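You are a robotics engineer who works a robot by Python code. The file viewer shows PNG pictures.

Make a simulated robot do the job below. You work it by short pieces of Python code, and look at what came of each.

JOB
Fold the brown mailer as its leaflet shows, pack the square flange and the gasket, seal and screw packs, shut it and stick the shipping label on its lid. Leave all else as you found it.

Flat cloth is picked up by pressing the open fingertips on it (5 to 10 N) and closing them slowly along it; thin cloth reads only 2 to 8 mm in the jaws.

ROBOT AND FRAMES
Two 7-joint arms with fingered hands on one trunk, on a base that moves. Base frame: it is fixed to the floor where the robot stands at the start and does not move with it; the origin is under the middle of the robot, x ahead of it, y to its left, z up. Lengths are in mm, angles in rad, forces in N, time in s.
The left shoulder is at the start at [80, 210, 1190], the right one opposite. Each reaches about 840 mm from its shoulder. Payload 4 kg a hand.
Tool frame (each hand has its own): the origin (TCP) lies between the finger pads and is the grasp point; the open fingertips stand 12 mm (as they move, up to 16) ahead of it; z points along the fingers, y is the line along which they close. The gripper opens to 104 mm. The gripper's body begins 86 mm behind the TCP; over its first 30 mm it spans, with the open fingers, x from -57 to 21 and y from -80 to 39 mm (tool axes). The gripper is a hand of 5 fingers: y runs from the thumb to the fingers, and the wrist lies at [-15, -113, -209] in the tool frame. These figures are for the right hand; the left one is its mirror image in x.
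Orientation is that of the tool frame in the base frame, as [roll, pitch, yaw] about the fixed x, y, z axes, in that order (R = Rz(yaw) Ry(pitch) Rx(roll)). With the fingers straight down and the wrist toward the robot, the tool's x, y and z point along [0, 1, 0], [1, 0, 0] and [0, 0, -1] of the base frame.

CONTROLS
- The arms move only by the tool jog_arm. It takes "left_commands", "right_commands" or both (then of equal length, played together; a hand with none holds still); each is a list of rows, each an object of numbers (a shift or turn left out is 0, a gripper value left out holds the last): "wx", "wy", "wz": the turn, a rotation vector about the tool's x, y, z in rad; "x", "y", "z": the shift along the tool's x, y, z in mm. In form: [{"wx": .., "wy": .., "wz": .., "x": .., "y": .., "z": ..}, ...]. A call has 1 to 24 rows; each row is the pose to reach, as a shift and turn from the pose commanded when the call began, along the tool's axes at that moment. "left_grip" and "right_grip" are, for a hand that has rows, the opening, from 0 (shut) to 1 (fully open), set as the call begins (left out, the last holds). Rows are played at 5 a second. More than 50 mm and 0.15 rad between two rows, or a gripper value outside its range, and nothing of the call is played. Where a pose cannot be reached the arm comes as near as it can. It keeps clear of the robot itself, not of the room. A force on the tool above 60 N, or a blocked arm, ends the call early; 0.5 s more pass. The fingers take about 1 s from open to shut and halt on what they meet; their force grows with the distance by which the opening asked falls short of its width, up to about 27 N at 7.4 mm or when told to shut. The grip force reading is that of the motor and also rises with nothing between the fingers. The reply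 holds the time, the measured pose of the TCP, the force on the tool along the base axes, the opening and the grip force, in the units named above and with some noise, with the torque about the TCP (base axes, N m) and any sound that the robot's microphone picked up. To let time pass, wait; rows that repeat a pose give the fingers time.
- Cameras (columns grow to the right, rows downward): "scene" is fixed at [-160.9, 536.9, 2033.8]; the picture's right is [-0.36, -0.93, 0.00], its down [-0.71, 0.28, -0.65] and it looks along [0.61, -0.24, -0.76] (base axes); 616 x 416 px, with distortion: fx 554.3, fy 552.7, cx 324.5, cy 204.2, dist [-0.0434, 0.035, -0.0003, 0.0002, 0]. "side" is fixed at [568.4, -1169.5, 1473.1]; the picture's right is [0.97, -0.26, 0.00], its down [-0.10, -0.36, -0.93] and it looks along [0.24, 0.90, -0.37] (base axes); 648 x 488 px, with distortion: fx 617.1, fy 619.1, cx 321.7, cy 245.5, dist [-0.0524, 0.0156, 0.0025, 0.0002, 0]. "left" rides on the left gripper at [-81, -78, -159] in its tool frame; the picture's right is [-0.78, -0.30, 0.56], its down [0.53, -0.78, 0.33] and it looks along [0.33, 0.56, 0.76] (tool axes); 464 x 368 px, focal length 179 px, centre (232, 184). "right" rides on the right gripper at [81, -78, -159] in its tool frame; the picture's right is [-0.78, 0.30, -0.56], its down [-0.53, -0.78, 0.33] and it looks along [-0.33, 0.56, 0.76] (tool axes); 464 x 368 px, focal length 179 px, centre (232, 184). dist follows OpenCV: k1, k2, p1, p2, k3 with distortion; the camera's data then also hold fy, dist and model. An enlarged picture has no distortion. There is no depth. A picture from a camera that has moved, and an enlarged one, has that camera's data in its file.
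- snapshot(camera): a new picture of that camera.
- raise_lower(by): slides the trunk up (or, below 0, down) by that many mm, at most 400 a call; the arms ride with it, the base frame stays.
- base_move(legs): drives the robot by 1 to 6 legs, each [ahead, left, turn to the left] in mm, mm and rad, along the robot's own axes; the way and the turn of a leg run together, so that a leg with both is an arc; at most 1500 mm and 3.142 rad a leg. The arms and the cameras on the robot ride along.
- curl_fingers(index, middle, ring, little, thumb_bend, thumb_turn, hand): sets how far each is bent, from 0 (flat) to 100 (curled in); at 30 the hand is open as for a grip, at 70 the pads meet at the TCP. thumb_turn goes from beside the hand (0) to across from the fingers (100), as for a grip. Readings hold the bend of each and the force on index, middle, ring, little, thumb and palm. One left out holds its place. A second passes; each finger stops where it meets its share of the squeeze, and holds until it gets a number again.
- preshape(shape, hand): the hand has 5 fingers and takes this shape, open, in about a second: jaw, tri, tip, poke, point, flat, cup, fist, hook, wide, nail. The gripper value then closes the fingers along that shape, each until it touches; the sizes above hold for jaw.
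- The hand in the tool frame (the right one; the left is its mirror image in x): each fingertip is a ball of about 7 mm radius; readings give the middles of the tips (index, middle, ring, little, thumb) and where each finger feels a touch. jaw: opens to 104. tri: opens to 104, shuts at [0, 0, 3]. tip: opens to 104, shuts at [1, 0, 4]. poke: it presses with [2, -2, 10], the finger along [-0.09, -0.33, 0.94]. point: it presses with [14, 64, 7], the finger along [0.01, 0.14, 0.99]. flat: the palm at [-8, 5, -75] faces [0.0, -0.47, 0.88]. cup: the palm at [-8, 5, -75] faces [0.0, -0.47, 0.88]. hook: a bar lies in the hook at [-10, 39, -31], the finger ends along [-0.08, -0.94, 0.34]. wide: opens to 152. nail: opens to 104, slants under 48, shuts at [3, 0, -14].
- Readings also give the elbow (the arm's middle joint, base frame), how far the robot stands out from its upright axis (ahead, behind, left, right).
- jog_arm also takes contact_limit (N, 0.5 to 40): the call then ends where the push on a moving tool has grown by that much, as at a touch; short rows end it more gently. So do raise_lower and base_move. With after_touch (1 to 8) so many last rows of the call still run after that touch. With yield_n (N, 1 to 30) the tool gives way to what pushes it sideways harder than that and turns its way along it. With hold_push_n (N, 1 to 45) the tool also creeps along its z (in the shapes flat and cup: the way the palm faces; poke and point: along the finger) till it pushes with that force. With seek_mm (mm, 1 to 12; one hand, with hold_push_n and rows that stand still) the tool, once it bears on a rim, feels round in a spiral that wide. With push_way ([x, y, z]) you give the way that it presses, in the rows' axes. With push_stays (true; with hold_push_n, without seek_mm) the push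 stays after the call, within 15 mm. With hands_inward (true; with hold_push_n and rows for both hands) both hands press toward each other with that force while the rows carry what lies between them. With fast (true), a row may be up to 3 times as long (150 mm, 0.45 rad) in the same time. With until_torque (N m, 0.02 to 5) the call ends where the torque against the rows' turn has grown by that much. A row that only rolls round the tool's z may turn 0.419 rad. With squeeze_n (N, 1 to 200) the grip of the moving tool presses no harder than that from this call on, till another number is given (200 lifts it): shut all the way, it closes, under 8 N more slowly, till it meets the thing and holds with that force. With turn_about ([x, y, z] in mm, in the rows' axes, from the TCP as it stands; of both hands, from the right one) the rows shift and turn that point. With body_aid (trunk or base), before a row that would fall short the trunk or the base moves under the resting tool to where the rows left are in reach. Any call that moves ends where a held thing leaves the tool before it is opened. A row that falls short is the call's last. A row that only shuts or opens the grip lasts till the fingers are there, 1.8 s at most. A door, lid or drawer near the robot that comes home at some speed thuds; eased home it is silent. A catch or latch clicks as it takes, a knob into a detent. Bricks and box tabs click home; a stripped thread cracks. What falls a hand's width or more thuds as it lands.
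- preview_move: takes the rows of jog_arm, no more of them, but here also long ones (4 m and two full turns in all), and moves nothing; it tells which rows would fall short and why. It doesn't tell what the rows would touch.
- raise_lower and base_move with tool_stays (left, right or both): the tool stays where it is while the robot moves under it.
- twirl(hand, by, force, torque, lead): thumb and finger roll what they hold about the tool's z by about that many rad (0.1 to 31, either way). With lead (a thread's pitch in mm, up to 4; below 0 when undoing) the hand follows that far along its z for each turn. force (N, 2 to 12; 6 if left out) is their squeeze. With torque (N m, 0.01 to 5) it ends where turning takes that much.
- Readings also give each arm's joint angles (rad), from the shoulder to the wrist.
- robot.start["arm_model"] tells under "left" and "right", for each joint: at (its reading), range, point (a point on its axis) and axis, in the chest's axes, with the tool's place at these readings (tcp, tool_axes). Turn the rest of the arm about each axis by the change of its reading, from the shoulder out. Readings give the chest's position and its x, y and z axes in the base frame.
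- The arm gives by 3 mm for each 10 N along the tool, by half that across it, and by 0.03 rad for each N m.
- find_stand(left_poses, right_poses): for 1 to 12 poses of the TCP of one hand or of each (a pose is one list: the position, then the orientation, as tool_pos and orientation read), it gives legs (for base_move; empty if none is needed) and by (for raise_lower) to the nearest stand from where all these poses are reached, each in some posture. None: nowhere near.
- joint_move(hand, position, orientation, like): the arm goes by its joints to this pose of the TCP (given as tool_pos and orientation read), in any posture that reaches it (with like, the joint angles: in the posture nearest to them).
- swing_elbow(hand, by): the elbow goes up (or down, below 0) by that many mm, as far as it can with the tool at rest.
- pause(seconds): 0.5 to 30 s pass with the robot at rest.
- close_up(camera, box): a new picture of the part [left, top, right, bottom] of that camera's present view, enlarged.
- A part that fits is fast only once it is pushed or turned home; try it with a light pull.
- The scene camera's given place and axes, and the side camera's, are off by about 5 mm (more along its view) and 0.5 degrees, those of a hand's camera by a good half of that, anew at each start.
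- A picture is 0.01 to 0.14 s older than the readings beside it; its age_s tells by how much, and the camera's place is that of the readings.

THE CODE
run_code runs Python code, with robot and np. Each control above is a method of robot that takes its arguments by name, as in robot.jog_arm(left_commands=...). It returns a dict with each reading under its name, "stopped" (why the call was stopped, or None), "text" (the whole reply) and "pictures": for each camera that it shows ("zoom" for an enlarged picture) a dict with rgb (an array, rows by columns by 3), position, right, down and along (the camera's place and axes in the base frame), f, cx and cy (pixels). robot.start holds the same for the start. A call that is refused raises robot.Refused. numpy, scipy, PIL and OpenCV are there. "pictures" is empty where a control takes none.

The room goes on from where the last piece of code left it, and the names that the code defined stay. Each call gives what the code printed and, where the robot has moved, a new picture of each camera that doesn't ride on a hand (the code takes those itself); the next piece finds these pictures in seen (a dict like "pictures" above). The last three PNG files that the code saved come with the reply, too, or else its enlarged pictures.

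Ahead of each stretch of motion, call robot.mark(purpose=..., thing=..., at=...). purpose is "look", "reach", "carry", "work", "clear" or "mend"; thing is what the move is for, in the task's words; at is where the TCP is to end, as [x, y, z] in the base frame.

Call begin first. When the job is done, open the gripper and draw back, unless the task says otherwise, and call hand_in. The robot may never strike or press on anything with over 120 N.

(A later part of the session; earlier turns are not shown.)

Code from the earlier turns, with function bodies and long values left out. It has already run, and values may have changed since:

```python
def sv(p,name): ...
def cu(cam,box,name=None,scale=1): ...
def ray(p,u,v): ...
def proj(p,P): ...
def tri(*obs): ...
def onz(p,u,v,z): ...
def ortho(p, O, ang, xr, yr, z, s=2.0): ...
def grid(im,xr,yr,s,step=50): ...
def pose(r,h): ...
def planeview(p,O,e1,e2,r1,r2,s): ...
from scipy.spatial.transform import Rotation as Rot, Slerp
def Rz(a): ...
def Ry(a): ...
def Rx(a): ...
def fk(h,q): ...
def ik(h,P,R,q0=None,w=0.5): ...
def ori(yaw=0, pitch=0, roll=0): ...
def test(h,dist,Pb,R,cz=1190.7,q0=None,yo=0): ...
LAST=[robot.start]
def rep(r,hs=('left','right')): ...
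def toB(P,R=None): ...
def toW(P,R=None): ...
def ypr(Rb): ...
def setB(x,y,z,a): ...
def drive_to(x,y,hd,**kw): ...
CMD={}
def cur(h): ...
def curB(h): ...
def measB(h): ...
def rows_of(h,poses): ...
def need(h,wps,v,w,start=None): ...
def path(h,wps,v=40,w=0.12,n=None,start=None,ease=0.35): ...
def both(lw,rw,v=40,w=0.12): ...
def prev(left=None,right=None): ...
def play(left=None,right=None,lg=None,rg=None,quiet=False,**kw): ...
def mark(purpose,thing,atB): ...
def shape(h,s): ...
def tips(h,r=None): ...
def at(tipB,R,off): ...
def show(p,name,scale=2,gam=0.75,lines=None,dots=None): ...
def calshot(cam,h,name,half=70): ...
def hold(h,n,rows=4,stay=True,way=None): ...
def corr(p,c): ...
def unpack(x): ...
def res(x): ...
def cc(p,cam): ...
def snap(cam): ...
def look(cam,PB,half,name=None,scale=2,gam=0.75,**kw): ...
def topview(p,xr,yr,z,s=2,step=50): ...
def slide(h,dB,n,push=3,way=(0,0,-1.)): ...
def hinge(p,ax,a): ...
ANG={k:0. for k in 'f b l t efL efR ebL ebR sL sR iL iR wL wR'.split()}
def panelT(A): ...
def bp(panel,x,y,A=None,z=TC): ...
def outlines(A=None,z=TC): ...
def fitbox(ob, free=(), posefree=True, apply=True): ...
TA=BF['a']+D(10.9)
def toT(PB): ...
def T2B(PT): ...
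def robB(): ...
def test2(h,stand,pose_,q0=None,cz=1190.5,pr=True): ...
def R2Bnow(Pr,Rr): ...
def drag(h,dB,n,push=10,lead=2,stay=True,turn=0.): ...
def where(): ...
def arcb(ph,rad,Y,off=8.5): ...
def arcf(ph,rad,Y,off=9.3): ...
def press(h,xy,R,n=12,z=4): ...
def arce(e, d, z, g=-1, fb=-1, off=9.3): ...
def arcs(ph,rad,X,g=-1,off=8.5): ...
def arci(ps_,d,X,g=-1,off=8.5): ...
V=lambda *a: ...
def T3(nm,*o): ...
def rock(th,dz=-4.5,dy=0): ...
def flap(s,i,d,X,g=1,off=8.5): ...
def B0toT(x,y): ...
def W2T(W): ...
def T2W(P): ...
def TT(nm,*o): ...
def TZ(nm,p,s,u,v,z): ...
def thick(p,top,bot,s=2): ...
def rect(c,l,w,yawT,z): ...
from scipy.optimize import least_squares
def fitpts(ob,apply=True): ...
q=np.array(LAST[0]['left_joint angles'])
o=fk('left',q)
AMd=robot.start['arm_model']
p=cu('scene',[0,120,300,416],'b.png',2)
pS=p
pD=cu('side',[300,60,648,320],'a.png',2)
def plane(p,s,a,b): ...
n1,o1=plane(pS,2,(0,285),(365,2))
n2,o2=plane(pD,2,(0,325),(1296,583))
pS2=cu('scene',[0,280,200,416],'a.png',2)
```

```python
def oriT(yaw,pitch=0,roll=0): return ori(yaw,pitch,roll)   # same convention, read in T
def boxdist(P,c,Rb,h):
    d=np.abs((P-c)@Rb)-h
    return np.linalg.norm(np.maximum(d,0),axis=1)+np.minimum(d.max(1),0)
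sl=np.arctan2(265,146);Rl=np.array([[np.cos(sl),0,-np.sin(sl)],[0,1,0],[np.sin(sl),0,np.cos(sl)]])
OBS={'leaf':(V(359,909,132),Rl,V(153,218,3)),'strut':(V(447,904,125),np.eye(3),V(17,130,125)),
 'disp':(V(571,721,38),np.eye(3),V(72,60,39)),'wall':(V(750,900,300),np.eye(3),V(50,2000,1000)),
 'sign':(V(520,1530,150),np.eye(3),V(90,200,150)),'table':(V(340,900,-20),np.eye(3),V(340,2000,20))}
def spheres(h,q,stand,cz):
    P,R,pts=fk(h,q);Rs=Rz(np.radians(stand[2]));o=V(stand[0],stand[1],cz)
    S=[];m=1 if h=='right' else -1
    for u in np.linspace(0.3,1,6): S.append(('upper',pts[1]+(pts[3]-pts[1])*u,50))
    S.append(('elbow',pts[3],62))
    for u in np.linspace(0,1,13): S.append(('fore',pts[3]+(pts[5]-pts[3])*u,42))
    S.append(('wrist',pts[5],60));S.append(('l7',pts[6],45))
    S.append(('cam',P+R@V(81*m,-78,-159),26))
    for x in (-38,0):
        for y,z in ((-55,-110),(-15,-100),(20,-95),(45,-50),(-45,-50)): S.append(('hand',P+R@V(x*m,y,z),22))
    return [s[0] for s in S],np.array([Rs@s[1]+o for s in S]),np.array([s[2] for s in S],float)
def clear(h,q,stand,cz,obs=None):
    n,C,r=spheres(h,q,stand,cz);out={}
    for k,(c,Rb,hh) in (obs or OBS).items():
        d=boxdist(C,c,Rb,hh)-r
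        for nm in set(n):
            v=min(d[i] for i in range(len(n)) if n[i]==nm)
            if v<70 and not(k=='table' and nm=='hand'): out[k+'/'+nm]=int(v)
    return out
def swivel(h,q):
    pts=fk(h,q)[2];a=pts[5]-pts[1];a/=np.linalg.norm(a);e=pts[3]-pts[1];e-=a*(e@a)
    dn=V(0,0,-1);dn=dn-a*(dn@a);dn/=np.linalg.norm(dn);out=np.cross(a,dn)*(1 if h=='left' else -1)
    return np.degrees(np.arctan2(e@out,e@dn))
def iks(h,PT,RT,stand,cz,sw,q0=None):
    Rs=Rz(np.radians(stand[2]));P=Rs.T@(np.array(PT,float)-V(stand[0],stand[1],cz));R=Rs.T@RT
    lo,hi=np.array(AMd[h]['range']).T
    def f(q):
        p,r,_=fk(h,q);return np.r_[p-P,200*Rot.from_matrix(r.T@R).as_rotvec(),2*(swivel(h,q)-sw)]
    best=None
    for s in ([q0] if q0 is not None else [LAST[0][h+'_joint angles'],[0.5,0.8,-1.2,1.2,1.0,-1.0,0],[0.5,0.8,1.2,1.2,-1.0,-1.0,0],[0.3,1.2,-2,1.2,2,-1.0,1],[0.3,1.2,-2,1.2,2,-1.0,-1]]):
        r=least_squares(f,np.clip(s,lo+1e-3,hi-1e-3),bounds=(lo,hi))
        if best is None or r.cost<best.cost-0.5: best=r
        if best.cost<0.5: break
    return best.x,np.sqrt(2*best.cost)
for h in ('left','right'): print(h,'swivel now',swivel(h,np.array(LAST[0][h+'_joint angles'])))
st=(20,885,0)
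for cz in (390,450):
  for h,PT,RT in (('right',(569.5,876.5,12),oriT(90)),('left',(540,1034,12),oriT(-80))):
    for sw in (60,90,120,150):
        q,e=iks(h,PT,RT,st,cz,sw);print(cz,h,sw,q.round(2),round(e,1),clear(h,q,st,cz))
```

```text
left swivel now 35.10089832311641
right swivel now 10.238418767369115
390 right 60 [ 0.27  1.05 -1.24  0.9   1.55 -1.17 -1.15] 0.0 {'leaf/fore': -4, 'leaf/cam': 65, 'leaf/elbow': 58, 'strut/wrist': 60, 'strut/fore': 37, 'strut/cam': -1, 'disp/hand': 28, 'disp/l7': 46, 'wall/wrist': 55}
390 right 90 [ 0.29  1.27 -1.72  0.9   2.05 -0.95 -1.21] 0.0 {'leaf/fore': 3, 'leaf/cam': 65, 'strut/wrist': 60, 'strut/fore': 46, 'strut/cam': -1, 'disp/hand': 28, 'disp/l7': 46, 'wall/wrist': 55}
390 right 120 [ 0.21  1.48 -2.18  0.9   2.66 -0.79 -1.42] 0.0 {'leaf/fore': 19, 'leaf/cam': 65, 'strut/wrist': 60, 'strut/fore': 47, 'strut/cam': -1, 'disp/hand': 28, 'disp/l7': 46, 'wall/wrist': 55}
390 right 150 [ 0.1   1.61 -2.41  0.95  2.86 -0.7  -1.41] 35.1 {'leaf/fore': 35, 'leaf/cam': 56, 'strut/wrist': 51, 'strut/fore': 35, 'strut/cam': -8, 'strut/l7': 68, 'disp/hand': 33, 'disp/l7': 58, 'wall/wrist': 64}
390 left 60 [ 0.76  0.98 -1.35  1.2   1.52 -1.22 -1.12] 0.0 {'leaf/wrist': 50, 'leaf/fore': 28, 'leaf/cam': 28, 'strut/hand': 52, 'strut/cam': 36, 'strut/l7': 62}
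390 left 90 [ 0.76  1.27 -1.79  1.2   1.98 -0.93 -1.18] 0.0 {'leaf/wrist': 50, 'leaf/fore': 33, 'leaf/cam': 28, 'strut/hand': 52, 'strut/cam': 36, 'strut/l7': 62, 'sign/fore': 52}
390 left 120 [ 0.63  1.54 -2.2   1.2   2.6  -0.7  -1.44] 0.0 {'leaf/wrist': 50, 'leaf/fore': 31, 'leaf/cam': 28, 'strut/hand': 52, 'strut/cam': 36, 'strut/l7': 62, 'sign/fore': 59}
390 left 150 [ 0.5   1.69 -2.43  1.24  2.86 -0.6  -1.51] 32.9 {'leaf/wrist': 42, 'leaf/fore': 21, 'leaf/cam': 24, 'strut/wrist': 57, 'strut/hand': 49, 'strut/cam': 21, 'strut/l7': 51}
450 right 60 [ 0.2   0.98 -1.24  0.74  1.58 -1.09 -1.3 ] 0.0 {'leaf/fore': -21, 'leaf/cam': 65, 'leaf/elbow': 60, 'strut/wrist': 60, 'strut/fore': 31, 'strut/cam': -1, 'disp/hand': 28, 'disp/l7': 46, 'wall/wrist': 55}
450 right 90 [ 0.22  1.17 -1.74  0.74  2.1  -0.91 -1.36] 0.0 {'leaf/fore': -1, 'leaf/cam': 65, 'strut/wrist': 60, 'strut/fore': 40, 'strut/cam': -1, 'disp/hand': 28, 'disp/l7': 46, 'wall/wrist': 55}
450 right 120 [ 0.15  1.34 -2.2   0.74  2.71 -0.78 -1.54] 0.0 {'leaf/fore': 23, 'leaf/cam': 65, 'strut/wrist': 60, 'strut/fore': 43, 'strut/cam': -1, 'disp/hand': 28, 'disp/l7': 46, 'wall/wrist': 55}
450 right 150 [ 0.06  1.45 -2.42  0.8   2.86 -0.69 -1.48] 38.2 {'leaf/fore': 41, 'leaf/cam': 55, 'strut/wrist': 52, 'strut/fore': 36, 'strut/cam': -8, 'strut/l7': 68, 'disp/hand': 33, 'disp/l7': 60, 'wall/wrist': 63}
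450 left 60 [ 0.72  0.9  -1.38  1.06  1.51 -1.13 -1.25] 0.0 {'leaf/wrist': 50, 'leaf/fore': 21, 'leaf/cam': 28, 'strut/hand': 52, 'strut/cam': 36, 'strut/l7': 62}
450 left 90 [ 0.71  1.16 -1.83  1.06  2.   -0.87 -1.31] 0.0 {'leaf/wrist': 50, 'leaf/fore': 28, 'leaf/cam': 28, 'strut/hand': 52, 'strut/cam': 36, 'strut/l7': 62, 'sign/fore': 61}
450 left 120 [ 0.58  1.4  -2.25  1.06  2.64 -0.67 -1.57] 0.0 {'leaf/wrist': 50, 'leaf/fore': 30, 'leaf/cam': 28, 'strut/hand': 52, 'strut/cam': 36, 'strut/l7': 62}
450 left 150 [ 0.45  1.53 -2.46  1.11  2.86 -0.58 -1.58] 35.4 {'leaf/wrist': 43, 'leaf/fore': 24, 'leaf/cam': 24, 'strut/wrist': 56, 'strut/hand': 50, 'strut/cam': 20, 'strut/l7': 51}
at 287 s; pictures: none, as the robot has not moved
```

```python
s2=np.arctan2(230,-50);Rs2=np.array([[np.cos(s2),0,-np.sin(s2)],[0,1,0],[np.sin(s2),0,np.cos(s2)]])
OBS['strut']=(V(437,904,115),Rs2,V(118,130,3))
def okstand(x,y,h):
    hh=np.radians(h);return x-67*np.cos(hh)+78*abs(np.sin(hh))<=-12 and np.hypot(x-40,y-1210)>=325
for st in [(20,700,0),(20,620,10),(0,600,20),(-20,560,30),(-40,500,30),(10,560,15),(20,560,0)]:
  for cz in (390,):
    for sw in (20,45,70):
        q,e=iks('right',(569.5,876.5,12),oriT(90),st,cz,sw);print(st,okstand(*st),cz,sw,q.round(2),round(e,1),{k:v for k,v in clear('right',q,st,cz).items() if v<50})
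print()
for st in [(20,885,0),(20,885,-15),(-30,895,0),(-80,905,0),(-120,930,10),(0,885,15)]:
  for cz in (390,):
    for sw in (20,45,70):
        q,e=iks('left',(540,1034,12),oriT(-80),st,cz,sw);print(st,okstand(*st),cz,sw,q.round(2),round(e,1),{k:v for k,v in clear('left',q,st,cz).items() if v<50})
```

```text
(20, 700, 0) True 390 20 [-0.44  1.11 -0.37  0.35  0.93 -1.13 -1.17] 0.0 {'leaf/fore': -9, 'strut/cam': 33, 'disp/hand': 28, 'disp/l7': 46}
(20, 700, 0) True 390 45 [-0.38  1.15 -0.83  0.35  1.34 -1.06 -1.13] 0.0 {'leaf/fore': 2, 'strut/cam': 33, 'disp/hand': 28, 'disp/l7': 46}
(20, 700, 0) True 390 70 [-0.33  1.22 -1.28  0.35  1.77 -0.99 -1.13] 0.0 {'leaf/fore': 8, 'strut/cam': 33, 'disp/hand': 28, 'disp/l7': 46}
(20, 620, 10) True 390 20 [-0.41  1.14 -0.37  0.29  0.9  -1.04 -1.08] 0.0 {'leaf/fore': 8, 'strut/cam': 33, 'disp/hand': 28, 'disp/l7': 46}
(20, 620, 10) True 390 45 [-0.36  1.18 -0.82  0.28  1.32 -0.99 -1.05] 0.0 {'leaf/fore': 17, 'strut/cam': 33, 'disp/hand': 28, 'disp/l7': 46}
(20, 620, 10) True 390 70 [-0.32  1.23 -1.26  0.28  1.75 -0.93 -1.04] 0.0 {'leaf/fore': 22, 'strut/cam': 33, 'disp/hand': 28, 'disp/l7': 46}
(0, 600, 20) True 390 20 [-0.22  1.07 -0.38  0.43  0.87 -1.08 -1.01] 0.0 {'leaf/fore': 16, 'strut/cam': 33, 'disp/hand': 28, 'disp/l7': 46}
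(0, 600, 20) True 390 45 [-0.13  1.12 -0.85  0.43  1.27 -1.   -0.96] 0.0 {'leaf/fore': 28, 'strut/cam': 33, 'disp/hand': 28, 'disp/l7': 46}
(0, 600, 20) True 390 70 [-0.08  1.2  -1.29  0.43  1.69 -0.91 -0.95] 0.0 {'leaf/fore': 34, 'strut/cam': 33, 'disp/hand': 28, 'disp/l7': 46}
(-20, 560, 30) True 390 20 [-0.07  1.08 -0.38  0.41  0.87 -1.06 -0.99] 0.0 {'leaf/fore': 20, 'strut/cam': 33, 'disp/hand': 28, 'disp/l7': 46}
(-20, 560, 30) True 390 45 [ 0.01  1.13 -0.84  0.41  1.27 -0.98 -0.94] 0.0 {'leaf/fore': 30, 'strut/cam': 33, 'disp/hand': 28, 'disp/l7': 46}
(-20, 560, 30) True 390 70 [ 0.05  1.21 -1.29  0.41  1.69 -0.9  -0.93] 0.0 {'leaf/fore': 36, 'strut/cam': 33, 'disp/hand': 28, 'disp/l7': 46}
(-40, 500, 30) True 390 20 [-0.21  1.27 -0.35  0.03  0.94 -0.84 -1.11] 22.5 {'leaf/fore': 7, 'leaf/cam': 47, 'strut/cam': 9, 'disp/hand': 14, 'disp/l7': 45}
(-40, 500, 30) True 390 45 [-0.2   1.27 -0.79  0.03  1.37 -0.83 -1.11] 22.5 {'leaf/fore': 10, 'leaf/cam': 47, 'strut/cam': 9, 'disp/hand': 14, 'disp/l7': 45}
(-40, 500, 30) True 390 70 [-0.2   1.28 -1.22  0.03  1.81 -0.83 -1.11] 22.5 {'leaf/fore': 11, 'leaf/cam': 47, 'strut/cam': 9, 'disp/hand': 14, 'disp/l7': 45}
(10, 560, 15) True 390 20 [-0.45  1.27 -0.35  0.03  0.94 -0.9  -1.12] 9.8 {'leaf/fore': 5, 'strut/cam': 22, 'disp/hand': 22, 'disp/l7': 45}
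(10, 560, 15) True 390 45 [-0.44  1.27 -0.79  0.03  1.38 -0.89 -1.12] 9.8 {'leaf/fore': 9, 'strut/cam': 22, 'disp/hand': 22, 'disp/l7': 45}
(10, 560, 15) True 390 70 [-0.44  1.28 -1.22  0.03  1.81 -0.88 -1.12] 9.8 {'leaf/fore': 11, 'strut/cam': 22, 'disp/hand': 22, 'disp/l7': 45}
(20, 560, 0) True 390 20 [-0.71  1.27 -0.35  0.03  0.96 -0.78 -1.14] 43.8 {'leaf/wrist': 44, 'leaf/fore': 0, 'leaf/cam': 29, 'strut/cam': -12, 'disp/hand': 2, 'disp/l7': 47}
(20, 560, 0) True 390 45 [-0.71  1.27 -0.79  0.03  1.39 -0.78 -1.14] 43.8 {'leaf/wrist': 44, 'leaf/fore': 3, 'leaf/cam': 29, 'strut/cam': -12, 'disp/hand': 2, 'disp/l7': 47}
(20, 560, 0) True 390 70 [-0.7   1.28 -1.22  0.03  1.82 -0.77 -1.14] 43.8 {'leaf/wrist': 44, 'leaf/fore': 3, 'leaf/cam': 29, 'strut/cam': -12, 'disp/hand': 2, 'disp/l7': 47}

(20, 885, 0) True 390 20 [ 0.45  0.66 -0.55  1.2   0.95 -1.58 -1.25] 0.0 {'leaf/fore': -6, 'leaf/cam': 28, 'strut/cam': 39}
(20, 885, 0) True 390 45 [ 0.69  0.84 -1.09  1.2   1.31 -1.36 -1.15] 0.0 {'leaf/fore': 20, 'leaf/cam': 28, 'strut/cam': 39}
(20, 885, 0) True 390 70 [ 0.77  1.07 -1.5   1.2   1.66 -1.12 -1.12] 0.0 {'leaf/fore': 32, 'leaf/cam': 28, 'strut/cam': 39}
(20, 885, -15) True 390 20 [ 0.93  0.53 -0.67  1.42  0.97 -1.67 -1.25] 0.0 {'leaf/upper': 44, 'leaf/fore': -12, 'leaf/cam': 28, 'leaf/elbow': 32, 'strut/cam': 39}
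(20, 885, -15) True 390 45 [ 1.2   0.76 -1.22  1.42  1.3  -1.41 -1.13] 0.0 {'leaf/fore': 20, 'leaf/cam': 28, 'strut/cam': 39}
(20, 885, -15) True 390 70 [ 1.26  1.04 -1.59  1.42  1.62 -1.13 -1.1 ] 0.0 {'leaf/fore': 33, 'leaf/cam': 28, 'strut/cam': 39}
(-30, 895, 0) False 390 20 [ 0.3   0.81 -0.46  0.93  0.96 -1.51 -1.31] 0.0 {'leaf/fore': -7, 'leaf/cam': 28, 'strut/cam': 39}
(-30, 895, 0) False 390 45 [ 0.5   0.94 -0.98  0.93  1.34 -1.34 -1.23] 0.0 {'leaf/fore': 13, 'leaf/cam': 28, 'strut/cam': 39}
(-30, 895, 0) False 390 70 [ 0.58  1.12 -1.41  0.93  1.72 -1.14 -1.22] 0.0 {'leaf/fore': 23, 'leaf/cam': 28, 'strut/cam': 39}
(-80, 905, 0) True 390 20 [ 0.18  1.   -0.4   0.57  0.97 -1.42 -1.43] 0.0 {'leaf/fore': -13, 'leaf/cam': 28, 'strut/cam': 39}
(-80, 905, 0) True 390 45 [ 0.29  1.07 -0.88  0.57  1.38 -1.31 -1.38] 0.0 {'leaf/fore': 2, 'leaf/cam': 28, 'strut/cam': 39}
(-80, 905, 0) True 390 70 [ 0.35  1.18 -1.32  0.57  1.8  -1.18 -1.38] 0.0 {'leaf/fore': 8, 'leaf/cam': 28, 'strut/cam': 39}
(-120, 930, 10) False 390 20 [-0.18  1.27 -0.35  0.03  1.02 -1.16 -1.6 ] 25.7 {'leaf/wrist': 14, 'leaf/fore': -20, 'leaf/cam': 2, 'strut/hand': 49, 'strut/cam': 30}
(-120, 930, 10) False 390 45 [-0.17  1.28 -0.79  0.03  1.46 -1.15 -1.59] 25.7 {'leaf/wrist': 14, 'leaf/fore': -18, 'leaf/cam': 2, 'strut/hand': 49, 'strut/cam': 30}
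(-120, 930, 10) False 390 70 [-0.17  1.28 -1.22  0.03  1.89 -1.14 -1.6 ] 25.7 {'leaf/wrist': 14, 'leaf/fore': -17, 'leaf/cam': 2, 'strut/hand': 49, 'strut/cam': 30}
(0, 885, 15) True 390 20 [-0.02  0.9  -0.43  0.75  0.96 -1.47 -1.37] 0.0 {'leaf/fore': -11, 'leaf/cam': 28, 'strut/cam': 39}
(0, 885, 15) True 390 45 [ 0.13  1.   -0.92  0.75  1.36 -1.32 -1.3 ] 0.0 {'leaf/fore': 7, 'leaf/cam': 28, 'strut/cam': 39}
(0, 885, 15) True 390 70 [ 0.21  1.15 -1.36  0.75  1.76 -1.16 -1.3 ] 0.0 {'leaf/fore': 15, 'leaf/cam': 28, 'strut/cam': 39}
at 287 s; pictures: none, as the robot has not moved
```

```python
import time
def scan(h,PT,RTs,stands,czs,sws,top=6):
    res=[]
    for nm,RT in RTs:
      for st in stands:
        for cz in czs:
          q0=None
          for sw in sws:
            q,e=iks(h,PT,RT,st,cz,sw,q0=q0 if q0 is not None else [0.3,1.0,-1.0,0.8,1.3,-1.1,-1.1]);q0=q
            if e>2: continue
            c=clear(h,q,st,cz);m=min([v for k,v in c.items() if ('fore' in k or 'wrist' in k or 'elbow' in k or 'upper' in k)]+[70])
            res.append((m,nm,st,cz,sw,q.round(2),{k:v for k,v in c.items() if v<40}))
    res.sort(key=lambda r:-r[0])
    for r in res[:top]: print(r)
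    return res
t0=time.time()
print('right-seals');scan('right',(540,1034,12),[(121,oriT(121))],[(20,885,0),(0,885,20),(20,885,10)],(390,470,540),(90,120),3)
print('left-screws');scan('left',(569.5,876.5,12),[(-90,oriT(-90))],[(20,885,0),(20,885,-15),(20,800,-10)],(390,470,540),(90,120),3)
print(time.time()-t0)
```

```text
right-seals
(28, 121, (0, 885, 20), 390, 120, array([ 0.2 ,  1.45, -2.16,  0.72,  2.7 , -1.04, -1.67]), {'leaf/fore': 39, 'leaf/elbow': 36, 'wall/wrist': 28})
(28, 121, (0, 885, 20), 470, 120, array([ 0.09,  1.24, -2.17,  0.44,  2.74, -1.06, -1.82]), {'wall/wrist': 28})
(24, 121, (20, 885, 10), 390, 120, array([-0.07,  1.41, -2.15,  0.54,  2.72, -1.11, -1.69]), {'leaf/upper': 36, 'leaf/fore': 24, 'leaf/elbow': 24, 'wall/wrist': 28})
left-screws
(50, -90, (20, 885, -15), 540, 120, array([ 0.43,  1.16, -2.27,  0.74,  2.78, -0.63, -1.71]), {'strut/cam': 33, 'disp/hand': 28})
(47, -90, (20, 885, -15), 470, 120, array([ 0.53,  1.34, -2.26,  1.  ,  2.66, -0.6 , -1.51]), {'strut/cam': 33, 'disp/hand': 28})
(38, -90, (20, 885, -15), 390, 120, array([ 0.6 ,  1.54, -2.2 ,  1.2 ,  2.58, -0.64, -1.33]), {'leaf/fore': 38, 'strut/cam': 33, 'disp/hand': 28})
2.8550631999969482
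at 287 s; pictures: none, as the robot has not moved
```

```python
print('right-screws');scan('right',(569.5,876.5,12),[(100,oriT(100))],[(0,620,20),(20,680,10),(20,760,10),(20,885,0),(20,885,-10)],(340,390),(45,80,120),14)
print('left-seals');scan('left',(540,1034,12),[(-72,oriT(-72))],[(20,885,0),(20,885,-15)],(340,390),(45,70,100),12);
```

```text
right-screws
(36, 100, (0, 620, 20), 340, 45, array([-0.07,  1.19, -0.84,  0.5 ,  1.32, -1.19, -1.08]), {'disp/hand': 29, 'wall/wrist': 36})
(36, 100, (0, 620, 20), 340, 80, array([-0.  ,  1.32, -1.45,  0.5 ,  1.92, -1.05, -1.09]), {'disp/hand': 29, 'wall/wrist': 36})
(36, 100, (0, 620, 20), 340, 120, array([-0.04,  1.49, -2.13,  0.5 ,  2.67, -0.92, -1.22]), {'disp/hand': 29, 'wall/wrist': 36})
(36, 100, (0, 620, 20), 390, 120, array([-0.1 ,  1.37, -2.13,  0.35,  2.72, -0.92, -1.32]), {'leaf/fore': 36, 'disp/hand': 29, 'wall/wrist': 36})
(36, 100, (20, 680, 10), 340, 45, array([-0.13,  1.15, -0.86,  0.6 ,  1.33, -1.24, -1.09]), {'leaf/fore': 39, 'disp/hand': 29, 'wall/wrist': 36})
(36, 100, (20, 680, 10), 340, 80, array([-0.06,  1.31, -1.47,  0.6 ,  1.92, -1.06, -1.1 ]), {'disp/hand': 29, 'wall/wrist': 36})
(36, 100, (20, 680, 10), 340, 120, array([-0.1 ,  1.51, -2.13,  0.6 ,  2.67, -0.91, -1.26]), {'disp/hand': 29, 'wall/wrist': 36})
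(36, 100, (20, 680, 10), 390, 120, array([-0.16,  1.39, -2.14,  0.47,  2.71, -0.9 , -1.36]), {'leaf/fore': 37, 'disp/hand': 29, 'wall/wrist': 36})
(36, 100, (20, 760, 10), 340, 45, array([ 0.13,  1.05, -0.92,  0.88,  1.32, -1.33, -1.08]), {'leaf/fore': 39, 'disp/hand': 29, 'wall/wrist': 36})
(36, 100, (20, 760, 10), 340, 80, array([ 0.22,  1.29, -1.51,  0.88,  1.88, -1.08, -1.09]), {'disp/hand': 29, 'wall/wrist': 36})
(36, 100, (20, 760, 10), 340, 120, array([ 0.15,  1.57, -2.14,  0.88,  2.65, -0.85, -1.32]), {'disp/hand': 29, 'wall/wrist': 36})
(36, 100, (20, 760, 10), 390, 80, array([ 0.18,  1.21, -1.54,  0.78,  1.9 , -1.02, -1.19]), {'leaf/fore': 36, 'disp/hand': 29, 'wall/wrist': 36})
(36, 100, (20, 760, 10), 390, 120, array([ 0.11,  1.46, -2.17,  0.78,  2.68, -0.82, -1.4 ]), {'disp/hand': 29, 'wall/wrist': 36})
(34, 100, (0, 620, 20), 390, 80, array([-0.08,  1.25, -1.45,  0.35,  1.97, -1.  , -1.22]), {'leaf/fore': 34, 'disp/hand': 29, 'wall/wrist': 36})
left-seals
(31, -72, (20, 885, -15), 340, 100, array([ 1.25,  1.47, -1.91,  1.57,  2.01, -0.77, -0.95]), {'leaf/wrist': 36, 'leaf/fore': 31, 'leaf/cam': 22, 'strut/cam': 24})
(30, -72, (20, 885, 0), 340, 70, array([ 0.83,  1.14, -1.48,  1.36,  1.6 , -1.11, -0.86]), {'leaf/wrist': 36, 'leaf/fore': 30, 'leaf/cam': 22, 'strut/cam': 24})
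(30, -72, (20, 885, -15), 340, 70, array([ 1.31,  1.11, -1.55,  1.57,  1.58, -1.13, -0.85]), {'leaf/wrist': 36, 'leaf/fore': 30, 'leaf/cam': 22, 'strut/cam': 24})
(29, -72, (20, 885, 0), 340, 100, array([ 0.8 ,  1.46, -1.88,  1.36,  2.08, -0.8 , -0.97]), {'leaf/wrist': 36, 'leaf/fore': 29, 'leaf/cam': 22, 'strut/cam': 24})
(29, -72, (20, 885, -15), 390, 100, array([ 1.22,  1.38, -1.98,  1.49,  1.99, -0.7 , -1.02]), {'leaf/wrist': 36, 'leaf/fore': 29, 'leaf/cam': 22, 'strut/cam': 24})
(26, -72, (20, 885, 0), 390, 100, array([ 0.77,  1.37, -1.94,  1.28,  2.08, -0.73, -1.05]), {'leaf/wrist': 36, 'leaf/fore': 26, 'leaf/cam': 22, 'strut/cam': 24})
(26, -72, (20, 885, -15), 390, 70, array([ 1.31,  1.03, -1.63,  1.49,  1.55, -1.05, -0.93]), {'leaf/wrist': 36, 'leaf/fore': 26, 'leaf/cam': 22, 'strut/cam': 24})
(25, -72, (20, 885, 0), 390, 70, array([ 0.82,  1.06, -1.53,  1.28,  1.59, -1.03, -0.95]), {'leaf/wrist': 36, 'leaf/fore': 25, 'leaf/cam': 22, 'strut/cam': 24})
(22, -72, (20, 885, 0), 340, 45, array([ 0.74,  0.88, -1.09,  1.36,  1.28, -1.38, -0.9 ]), {'leaf/wrist': 36, 'leaf/fore': 22, 'leaf/cam': 22, 'strut/cam': 24})
(21, -72, (20, 885, -15), 340, 45, array([ 1.23,  0.81, -1.2 ,  1.57,  1.28, -1.43, -0.89]), {'leaf/wrist': 36, 'leaf/fore': 21, 'leaf/cam': 22, 'strut/cam': 24})
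(16, -72, (20, 885, 0), 390, 45, array([ 0.75,  0.81, -1.14,  1.28,  1.25, -1.29, -0.99]), {'leaf/wrist': 36, 'leaf/fore': 16, 'leaf/cam': 22, 'strut/cam': 24})
(14, -72, (20, 885, -15), 390, 45, array([ 1.26,  0.74, -1.27,  1.49,  1.24, -1.34, -0.99]), {'leaf/wrist': 36, 'leaf/fore': 14, 'leaf/cam': 22, 'strut/cam': 24})
at 287 s; pictures: none, as the robot has not moved
```

```python
for st in [(25,885,0),(25,850,0),(20,860,5),(20,860,-5)]:
  for cz in (320,350):
    s=f'{st} {cz}: '
    for h,PT,RT in (('right',(569.5,876.5,12),oriT(102)),('left',(540,1034,12),oriT(-73))):
        q0=[0.3,1.0,-1.0,0.8,1.3,-1.1,-1.1];s+=h+' '
        for sw in (30,50,70,90,110):
            q,e=iks(h,PT,RT,st,cz,sw,q0=q0);q0=q;c=clear(h,q,st,cz)
            s+='%d '%min([v for k,v in c.items() if k.startswith('leaf') and 'cam' not in k]+[70])
    print(s)
```

```text
(25, 885, 0) 320: right -14 7 14 13 13 left 14 29 33 33 29 
(25, 885, 0) 350: right -21 0 7 9 14 left 9 25 30 31 28 
(25, 850, 0) 320: right -3 15 22 19 19 left 3 20 26 26 22 
(25, 850, 0) 350: right -11 7 15 15 19 left 0 16 24 25 22 
(20, 860, 5) 320: right -2 20 28 24 24 left 5 20 26 26 22 
(20, 860, 5) 350: right -8 12 21 20 25 left 0 17 23 24 21 
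(20, 860, -5) 320: right -20 -2 3 2 0 left 5 22 28 29 25 
(20, 860, -5) 350: right -28 -11 -4 -3 0 left 1 18 26 27 24
at 287 s; pictures: none, as the robot has not moved
```

```python
P,R=curB('left')
lp=[(P,R)]*3+path('left',[(P+V(-2,0,28),R),(V(2,55,100),ori(-5,0)),(V(-15,95,135),ori(-45,0))],v=30,w=0.13)
rp=path('right',[(V(-30,-235,150),ori(75,0))],n=len(lp))
print(len(lp));prev(left=lp,right=rp)
mark('clear','gasket pack',V(-15,95,135))
r=play(left=lp,right=rp,lg=0.63,rg=0.86)
ps=look('scene',[20,0,60],220,'a.png',scale=2,lines=outlines(ANG))
for h in ('left','right'): print(h,swivel(h,np.array(LAST[0][h+'_joint angles'])),LAST[0][h+'_joint angles'])
```

```text
13
preview: every row is in reach
left fingertips at the last pose, as now bent (base frame): [[885.0, 107.0, 932.0], [890.0, 122.0, 932.0], [865.0, 149.0, 1002.0], [869.0, 160.0, 1007.0], [824.0, 137.0, 933.0]]
right fingertips at the last pose, as now bent (base frame): [[979.0, -154.0, 945.0], [996.0, -151.0, 945.0], [1013.0, -148.0, 948.0], [1027.0, -142.0, 961.0], [994.0, -209.0, 945.0]]
t 290.0 stopped: None
  left B [-16.   94.5 135.4] ypr [-45.1   0.    0.2] F [ 0.2 -0.2  1. ] w 64.7 gf 0.2 ff [0.0, 0.1, 0.0, 0.1, 0.1, 0.0]
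  right B [ -28.4 -235.6  148.3] ypr [75.   0.2  0.1] F [-0.2 -0.  -0.5] w 89.6 gf 0.1 ff [0.0, 0.1, 0.0, 0.0, 0.1, 0.0]
left 37.9145791672058 [0.517, 0.859, -0.937, 1.653, 0.958, -1.468, -0.262]
right 28.16718723389026 [1.021, 0.757, -0.756, 1.742, 1.244, -1.855, -0.833]
at 290 s; pictures: scene, side, a.png
```

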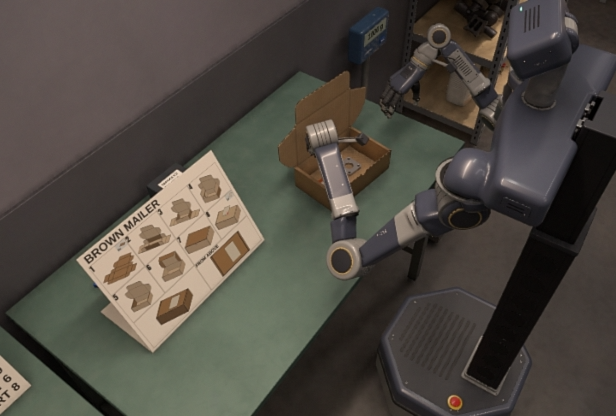

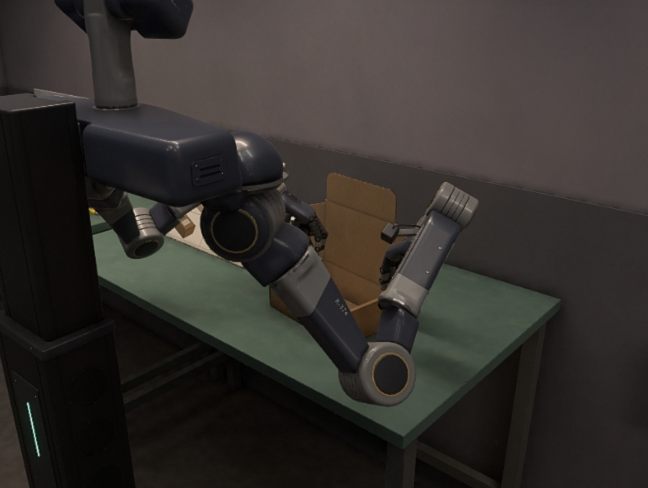

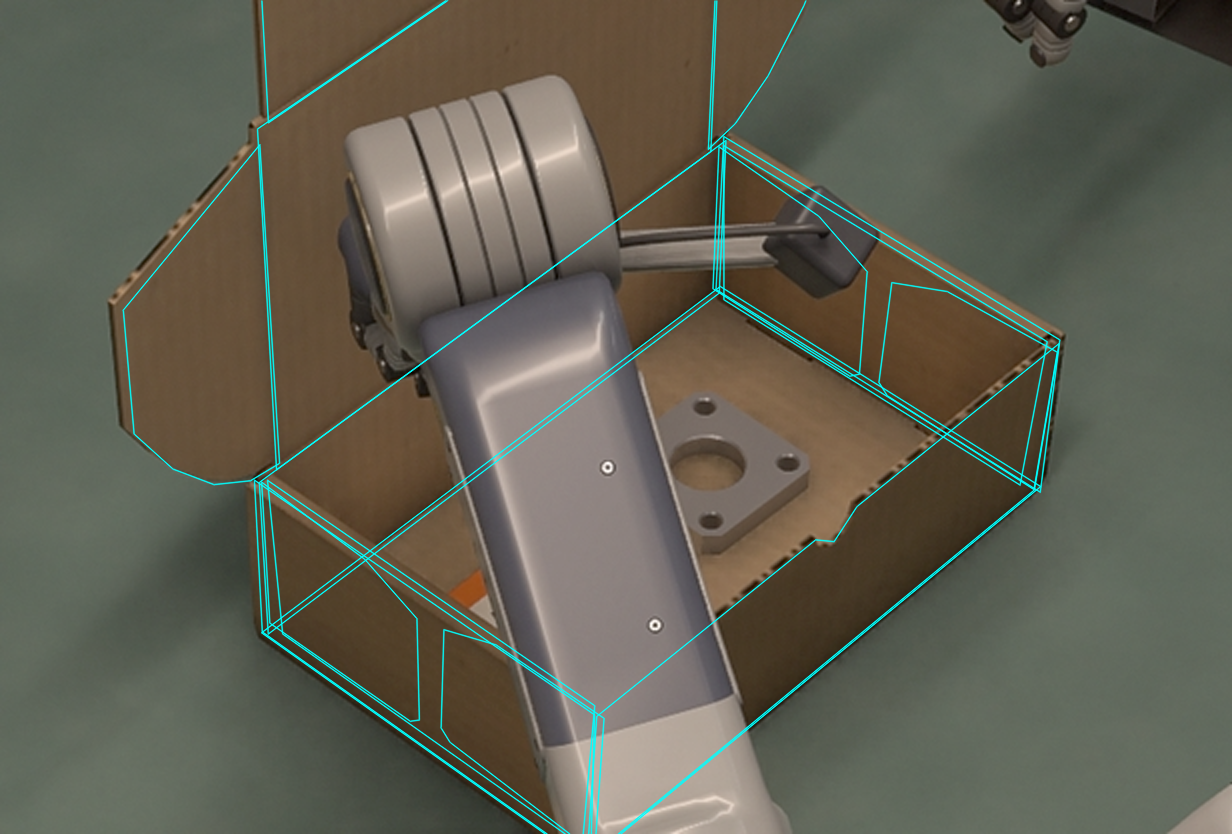

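```python
ST=(20,860,5);CZ=320
tgt={'left':(V(580,1034,52),oriT(-73)),'right':(V(569.5,870,122),oriT(100))}
QT={}
for h in tgt:
    QT[h],e=iks(h,*tgt[h],ST,CZ,80,q0=[0.3,1.0,-1.0,0.8,1.3,-1.1,-1.1]);print(h,QT[h].round(2),round(e,1),clear(h,QT[h],ST,CZ))
    for dz in (60,120,180,240,300,340): print('   ',dz,{k:v for k,v in clear(h,QT[h],ST,CZ+dz).items() if v<40})
mark('reach','seal pack and screw pack',T2B([560,950,400]))
r=robot.raise_lower(by=270);LAST[0]=r;CMD.clear();rep(r);print(r['chest position'],r['trunk travel left (down, up)'])
```

```text
left [ 0.61  1.37 -1.49  1.1   1.89 -1.17 -1.  ] 0.0 {'leaf/wrist': 67, 'leaf/fore': 31, 'leaf/cam': 38, 'strut/cam': 52, 'wall/hand': 48, 'sign/fore': 64}
    60 {'leaf/cam': 18}
    120 {}
    180 {}
    240 {}
    300 {}
    340 {}
right [ 0.39  1.5  -1.41  1.05  1.98 -1.34 -1.05] 0.0 {'leaf/fore': 43, 'leaf/cam': 43, 'wall/wrist': 36, 'wall/hand': 61, 'wall/fore': 54, 'wall/l7': 58}
    60 {'wall/wrist': 36}
    120 {'wall/wrist': 36}
    180 {'wall/wrist': 36}
    240 {'wall/wrist': 36}
    300 {'wall/wrist': 36}
    340 {'wall/wrist': 36}
t 293.8 stopped: None
  left B [-14.7  93.1 404.3] ypr [-45.   -0.    0.1] F [ 0.7 -0.2 -0.7] w 64.7 gf 0.0 ff [0.0, 0.0, 0.0, 0.0, 0.0, 0.0]
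  right B [ -28.3 -235.   416.4] ypr [75.   0.3  0.1] F [-0.5  0.3 -0.4] w 89.6 gf 0.1 ff [0.1, 0.0, 0.0, 0.1, 0.0, 0.0]
[489.9, -220.8, 1458.9] [-833.0, 7.0]
at 294 s; pictures: scene, side
```

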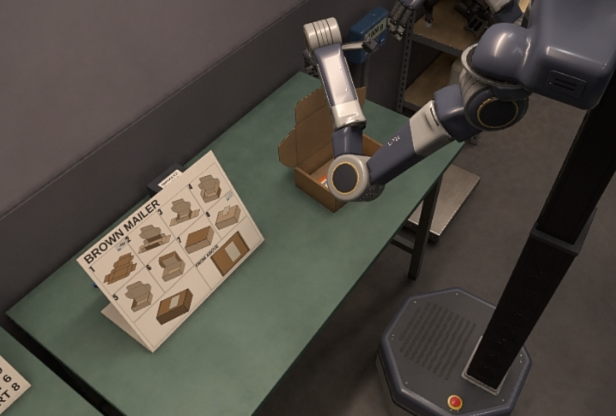

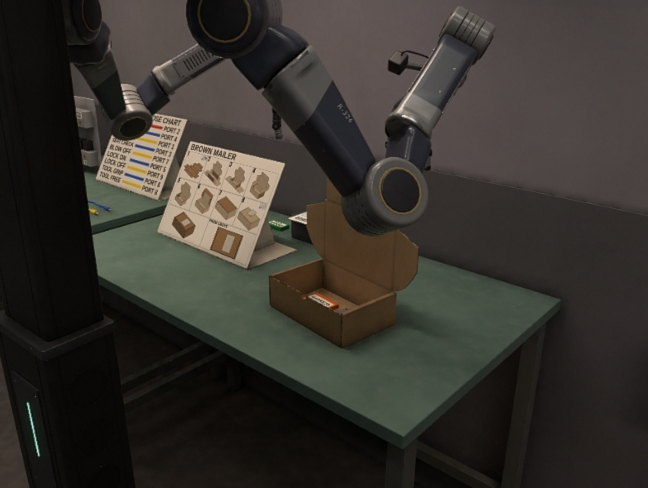

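```python
def boxlines(c,Rb,h):
    L=[]
    for ax in range(3):
        o=[i for i in range(3) if i!=ax]
        for s1 in (-1,1):
            for s2_ in (-1,1):
                a=np.zeros(3);a[o[0]]=s1;a[o[1]]=s2_;b=a.copy();a[ax]=-1;b[ax]=1
                L.append(np.array([T2B(c+Rb@(a*h)),T2B(c+Rb@(b*h))]))
    return L
LO=sum([boxlines(*OBS[k]) for k in ('leaf','strut','disp')],[])+[rect((569.5,876.5),39,71,0,12.8)]
pD=cc(cu('side',[90,100,330,280]),'side');show(pD,'a.png',lines=LO)
pS=cc(cu('scene',[0,130,300,380]),'scene');show(pS,'b.png',lines=LO)
```

```text
at 294 s; pictures: a.png, b.png
```

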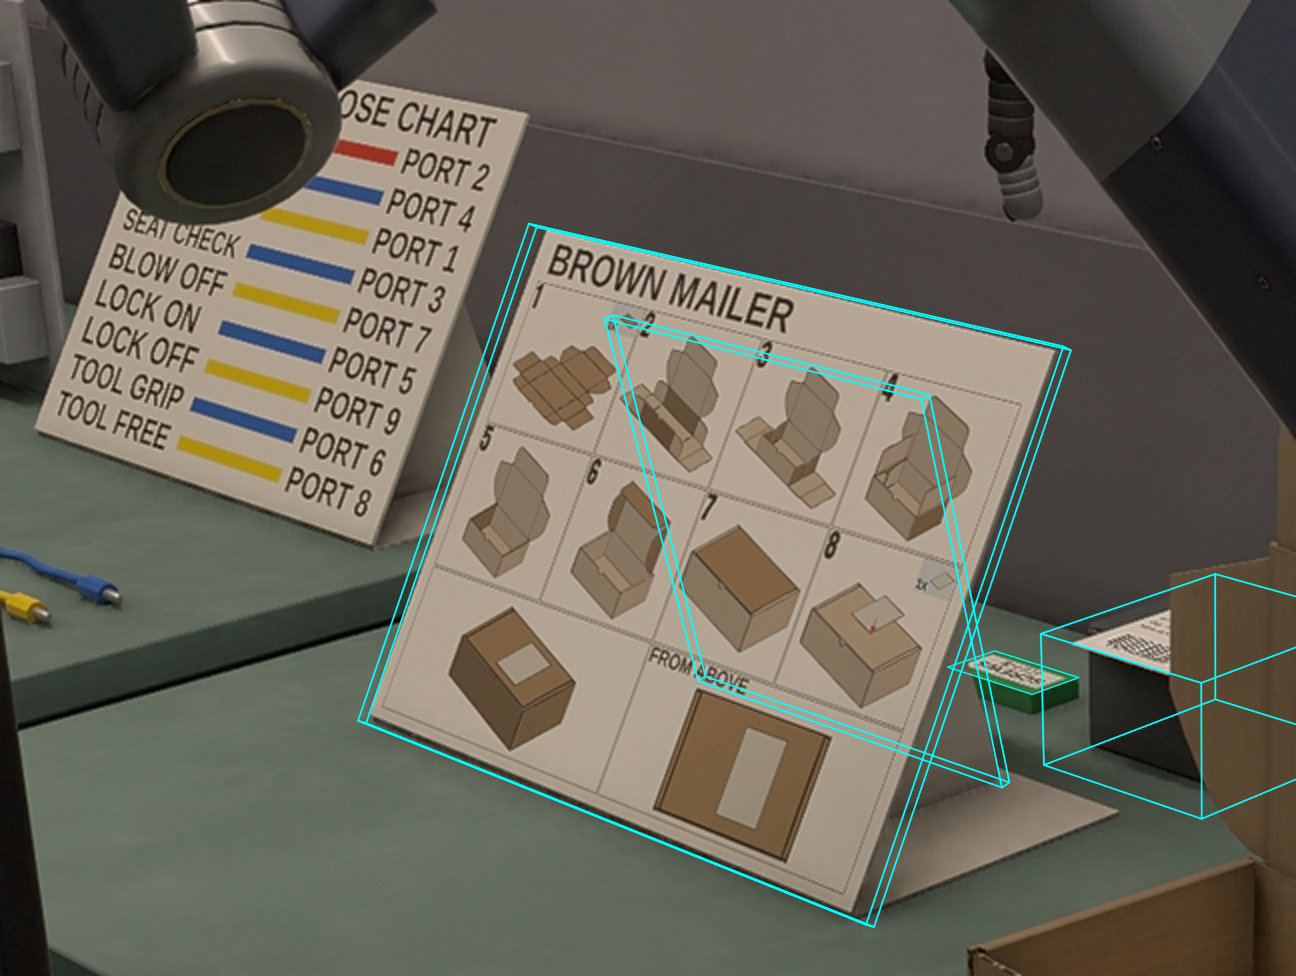

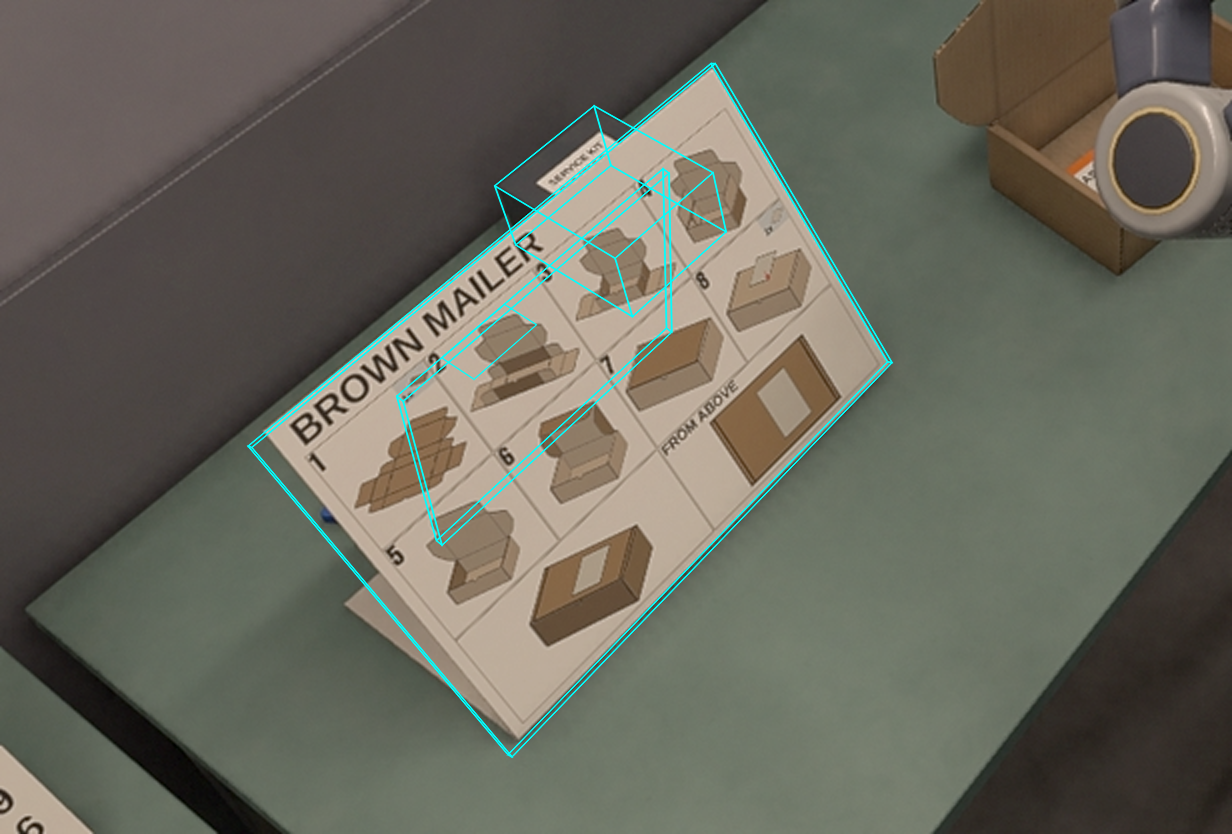

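```python
c0=TT('chart bottom right',(cc(pS2,'scene'),2,196,648),(pD,2,372,547))
o,d=ray(pD,528/2,113/2);oT=W2T(o);dTt=W2T(o+d)-oT;c1=oT+dTt*(c0[1]-oT[1])/dTt[1];print('top right',c1)
OBS['sign']=(V((c0[0]+c1[0])/2+10,c0[1]+200-10,c1[2]/2),np.eye(3),V((c1[0]-c0[0])/2+20,200,c1[2]/2+5))
print(clear('left',QT['left'],ST,CZ))
def chestpose(h,q):
    P,R,_=fk(h,q);A=np.array(LAST[0]['chest axes']).T;return np.array(LAST[0]['chest position'])+A@P,A@R
for h in ('left','right'):
    Pw,Rw=chestpose(h,np.array(LAST[0][h+'_joint angles']));print(h,'fk err',(Pw-np.array(LAST[0][h+'_tool_pos'])).round(1))
    Pw,Rw=chestpose(h,QT[h]);print(toB(Pw))
```

```text
chart bottom right [ 441.  1337.5   23.7] [0.6, 0.6]
top right [ 590.2  1337.5   284.92]
{'leaf/wrist': 67, 'leaf/fore': 31, 'leaf/cam': 38, 'strut/cam': 52, 'wall/hand': 48, 'sign/fore': 62}
left fk err [-1.3 -1.2  1.1]
[ 41.68 167.94 389.47]
right fk err [-0.6 -2.   2. ]
[ 46.83   3.67 459.46]
at 294 s; pictures: none, as the robot has not moved
```

```python
def jmove(h,q=None,Pw=None,Rw=None):
    if Pw is None: Pw,Rw=chestpose(h,q)
    kw=dict(like=[float(x) for x in q]) if q is not None else {}
    r=robot.joint_move(hand=h,position=[float(x) for x in Pw],orientation=[float(x) for x in Rot.from_matrix(Rw).as_euler('xyz')],**kw)
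    LAST[0]=r;CMD[h]=None;rep(r,[h]);print('  q',r[h+'_joint angles'],'swivel %.0f'%swivel(h,np.array(r[h+'_joint angles'])),r['chest position']);return r
mark('reach','seal pack',V(42,168,389))
jmove('left',QT['left'])
mark('reach','screw pack',V(47,4,459))
jmove('right',QT['right'])
shape('right','tri')
rep(LAST[0])
```

```text
t 296.0 stopped: None
  left B [ 42.  168.5 389.8] ypr [-67.6  -0.   -0.4] F [ 0.8  0.5 -0.2] w 64.7 gf 0.2 ff [0.0, 0.0, 0.0, 0.1, 0.0, 0.0]
  q [0.606, 1.332, -1.407, 1.105, 1.808, -1.215, -0.972] swivel 75 [488.8, -221.3, 1458.7]
t 298.6 stopped: None
  right B [ 45.    4.  459.3] ypr [105.4   0.    0.3] F [ 0.  -1.6 -0.4] w 89.6 gf 0.0 ff [0.1, 0.0, 0.1, 0.0, 0.0, 0.1]
  q [0.396, 1.44, -1.306, 1.072, 1.874, -1.393, -1.023] swivel 73 [489.8, -219.0, 1460.5]
right tri [[9.5, 58.6, 3.6], [-8.9, 59.0, 4.9], [-24.5, -6.4, -53.0], [-36.6, -8.5, -57.3], [-0.6, -60.1, 2.0]] [30.0, 30.0, 94.0, 93.0, 30.0, 97.0] 102.0
t 299.5 stopped: None
  left B [ 40.7 168.3 390. ] ypr [-67.6  -0.   -0.4] F [ 0.6  0.3 -0.3] w 64.7 gf 0.1 ff [0.0, 0.0, 0.0, 0.0, 0.1, 0.0]
  right B [ 45.    3.6 459.4] ypr [105.4   0.    0.3] F [ 0.2  0.4 -0.6] w 102.0 gf 0.0 ff [0.1, 0.1, 0.0, 0.0, 0.0, 0.1]
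at 299 s; pictures: scene, side
```

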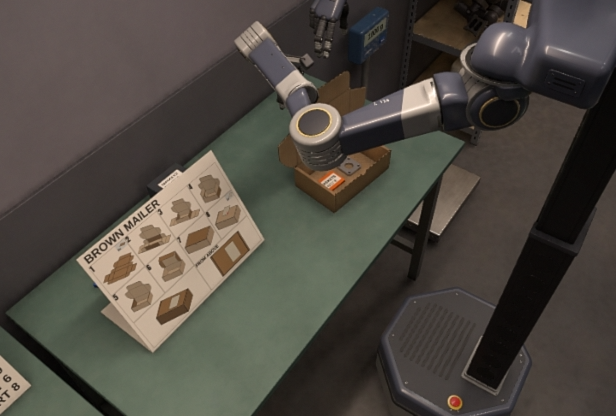

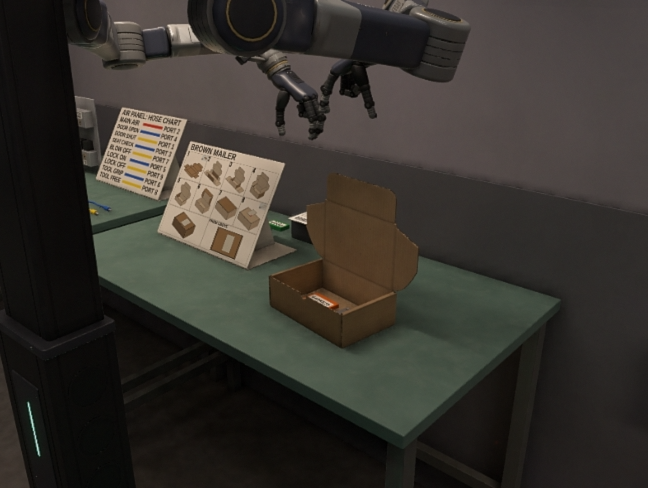

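```python
def robT():
    x,y,h=LAST[0]['robot x, y, heading'];p=W2T(np.array([x,y,800.]));return (p[0],p[1],np.degrees(h-TA))
def czT(): return LAST[0]['chest position'][2]-800
def state():
    st=robT();print('stand',np.round(st,1),'cz %.0f'%czT())
    for h in ('left','right'):
        q=np.array(LAST[0][h+'_joint angles']);P,R=pose(LAST[0],h)
        print(' ',h,'T',W2T(P).round(1),'yprT',np.round(ypr(Rz(TA).T@R),1),'sw %.0f'%swivel(h,q),{k:v for k,v in clear(h,q,st,czT()).items() if v<55})
mark('reach','seal pack and screw pack',T2B([575,1034,390]))
Wp=T2W([14,860,0]);r=drive_to(Wp[0],Wp[1],TA+np.radians(5));LAST[0]=r if isinstance(r,dict) else LAST[0];CMD.clear()
print(LAST[0]['stopped']);state()
pl=snap('left');show(pl,'a.png',scale=3,lines=LO)
pr=snap('right');show(pr,'b.png',scale=3,lines=LO)
```

```text
None
stand [ 15.1 854.4   5.1] cz 660
  left T [ 577.5 1028.   389.1] yprT [-73.1  -0.   -0.2] sw 75 {}
  right T [566.3 863.9 458.6] yprT [99.9 -0.2  0.3] sw 73 {'wall/wrist': 44}
at 303 s; pictures: scene, side, a.png, b.png
```

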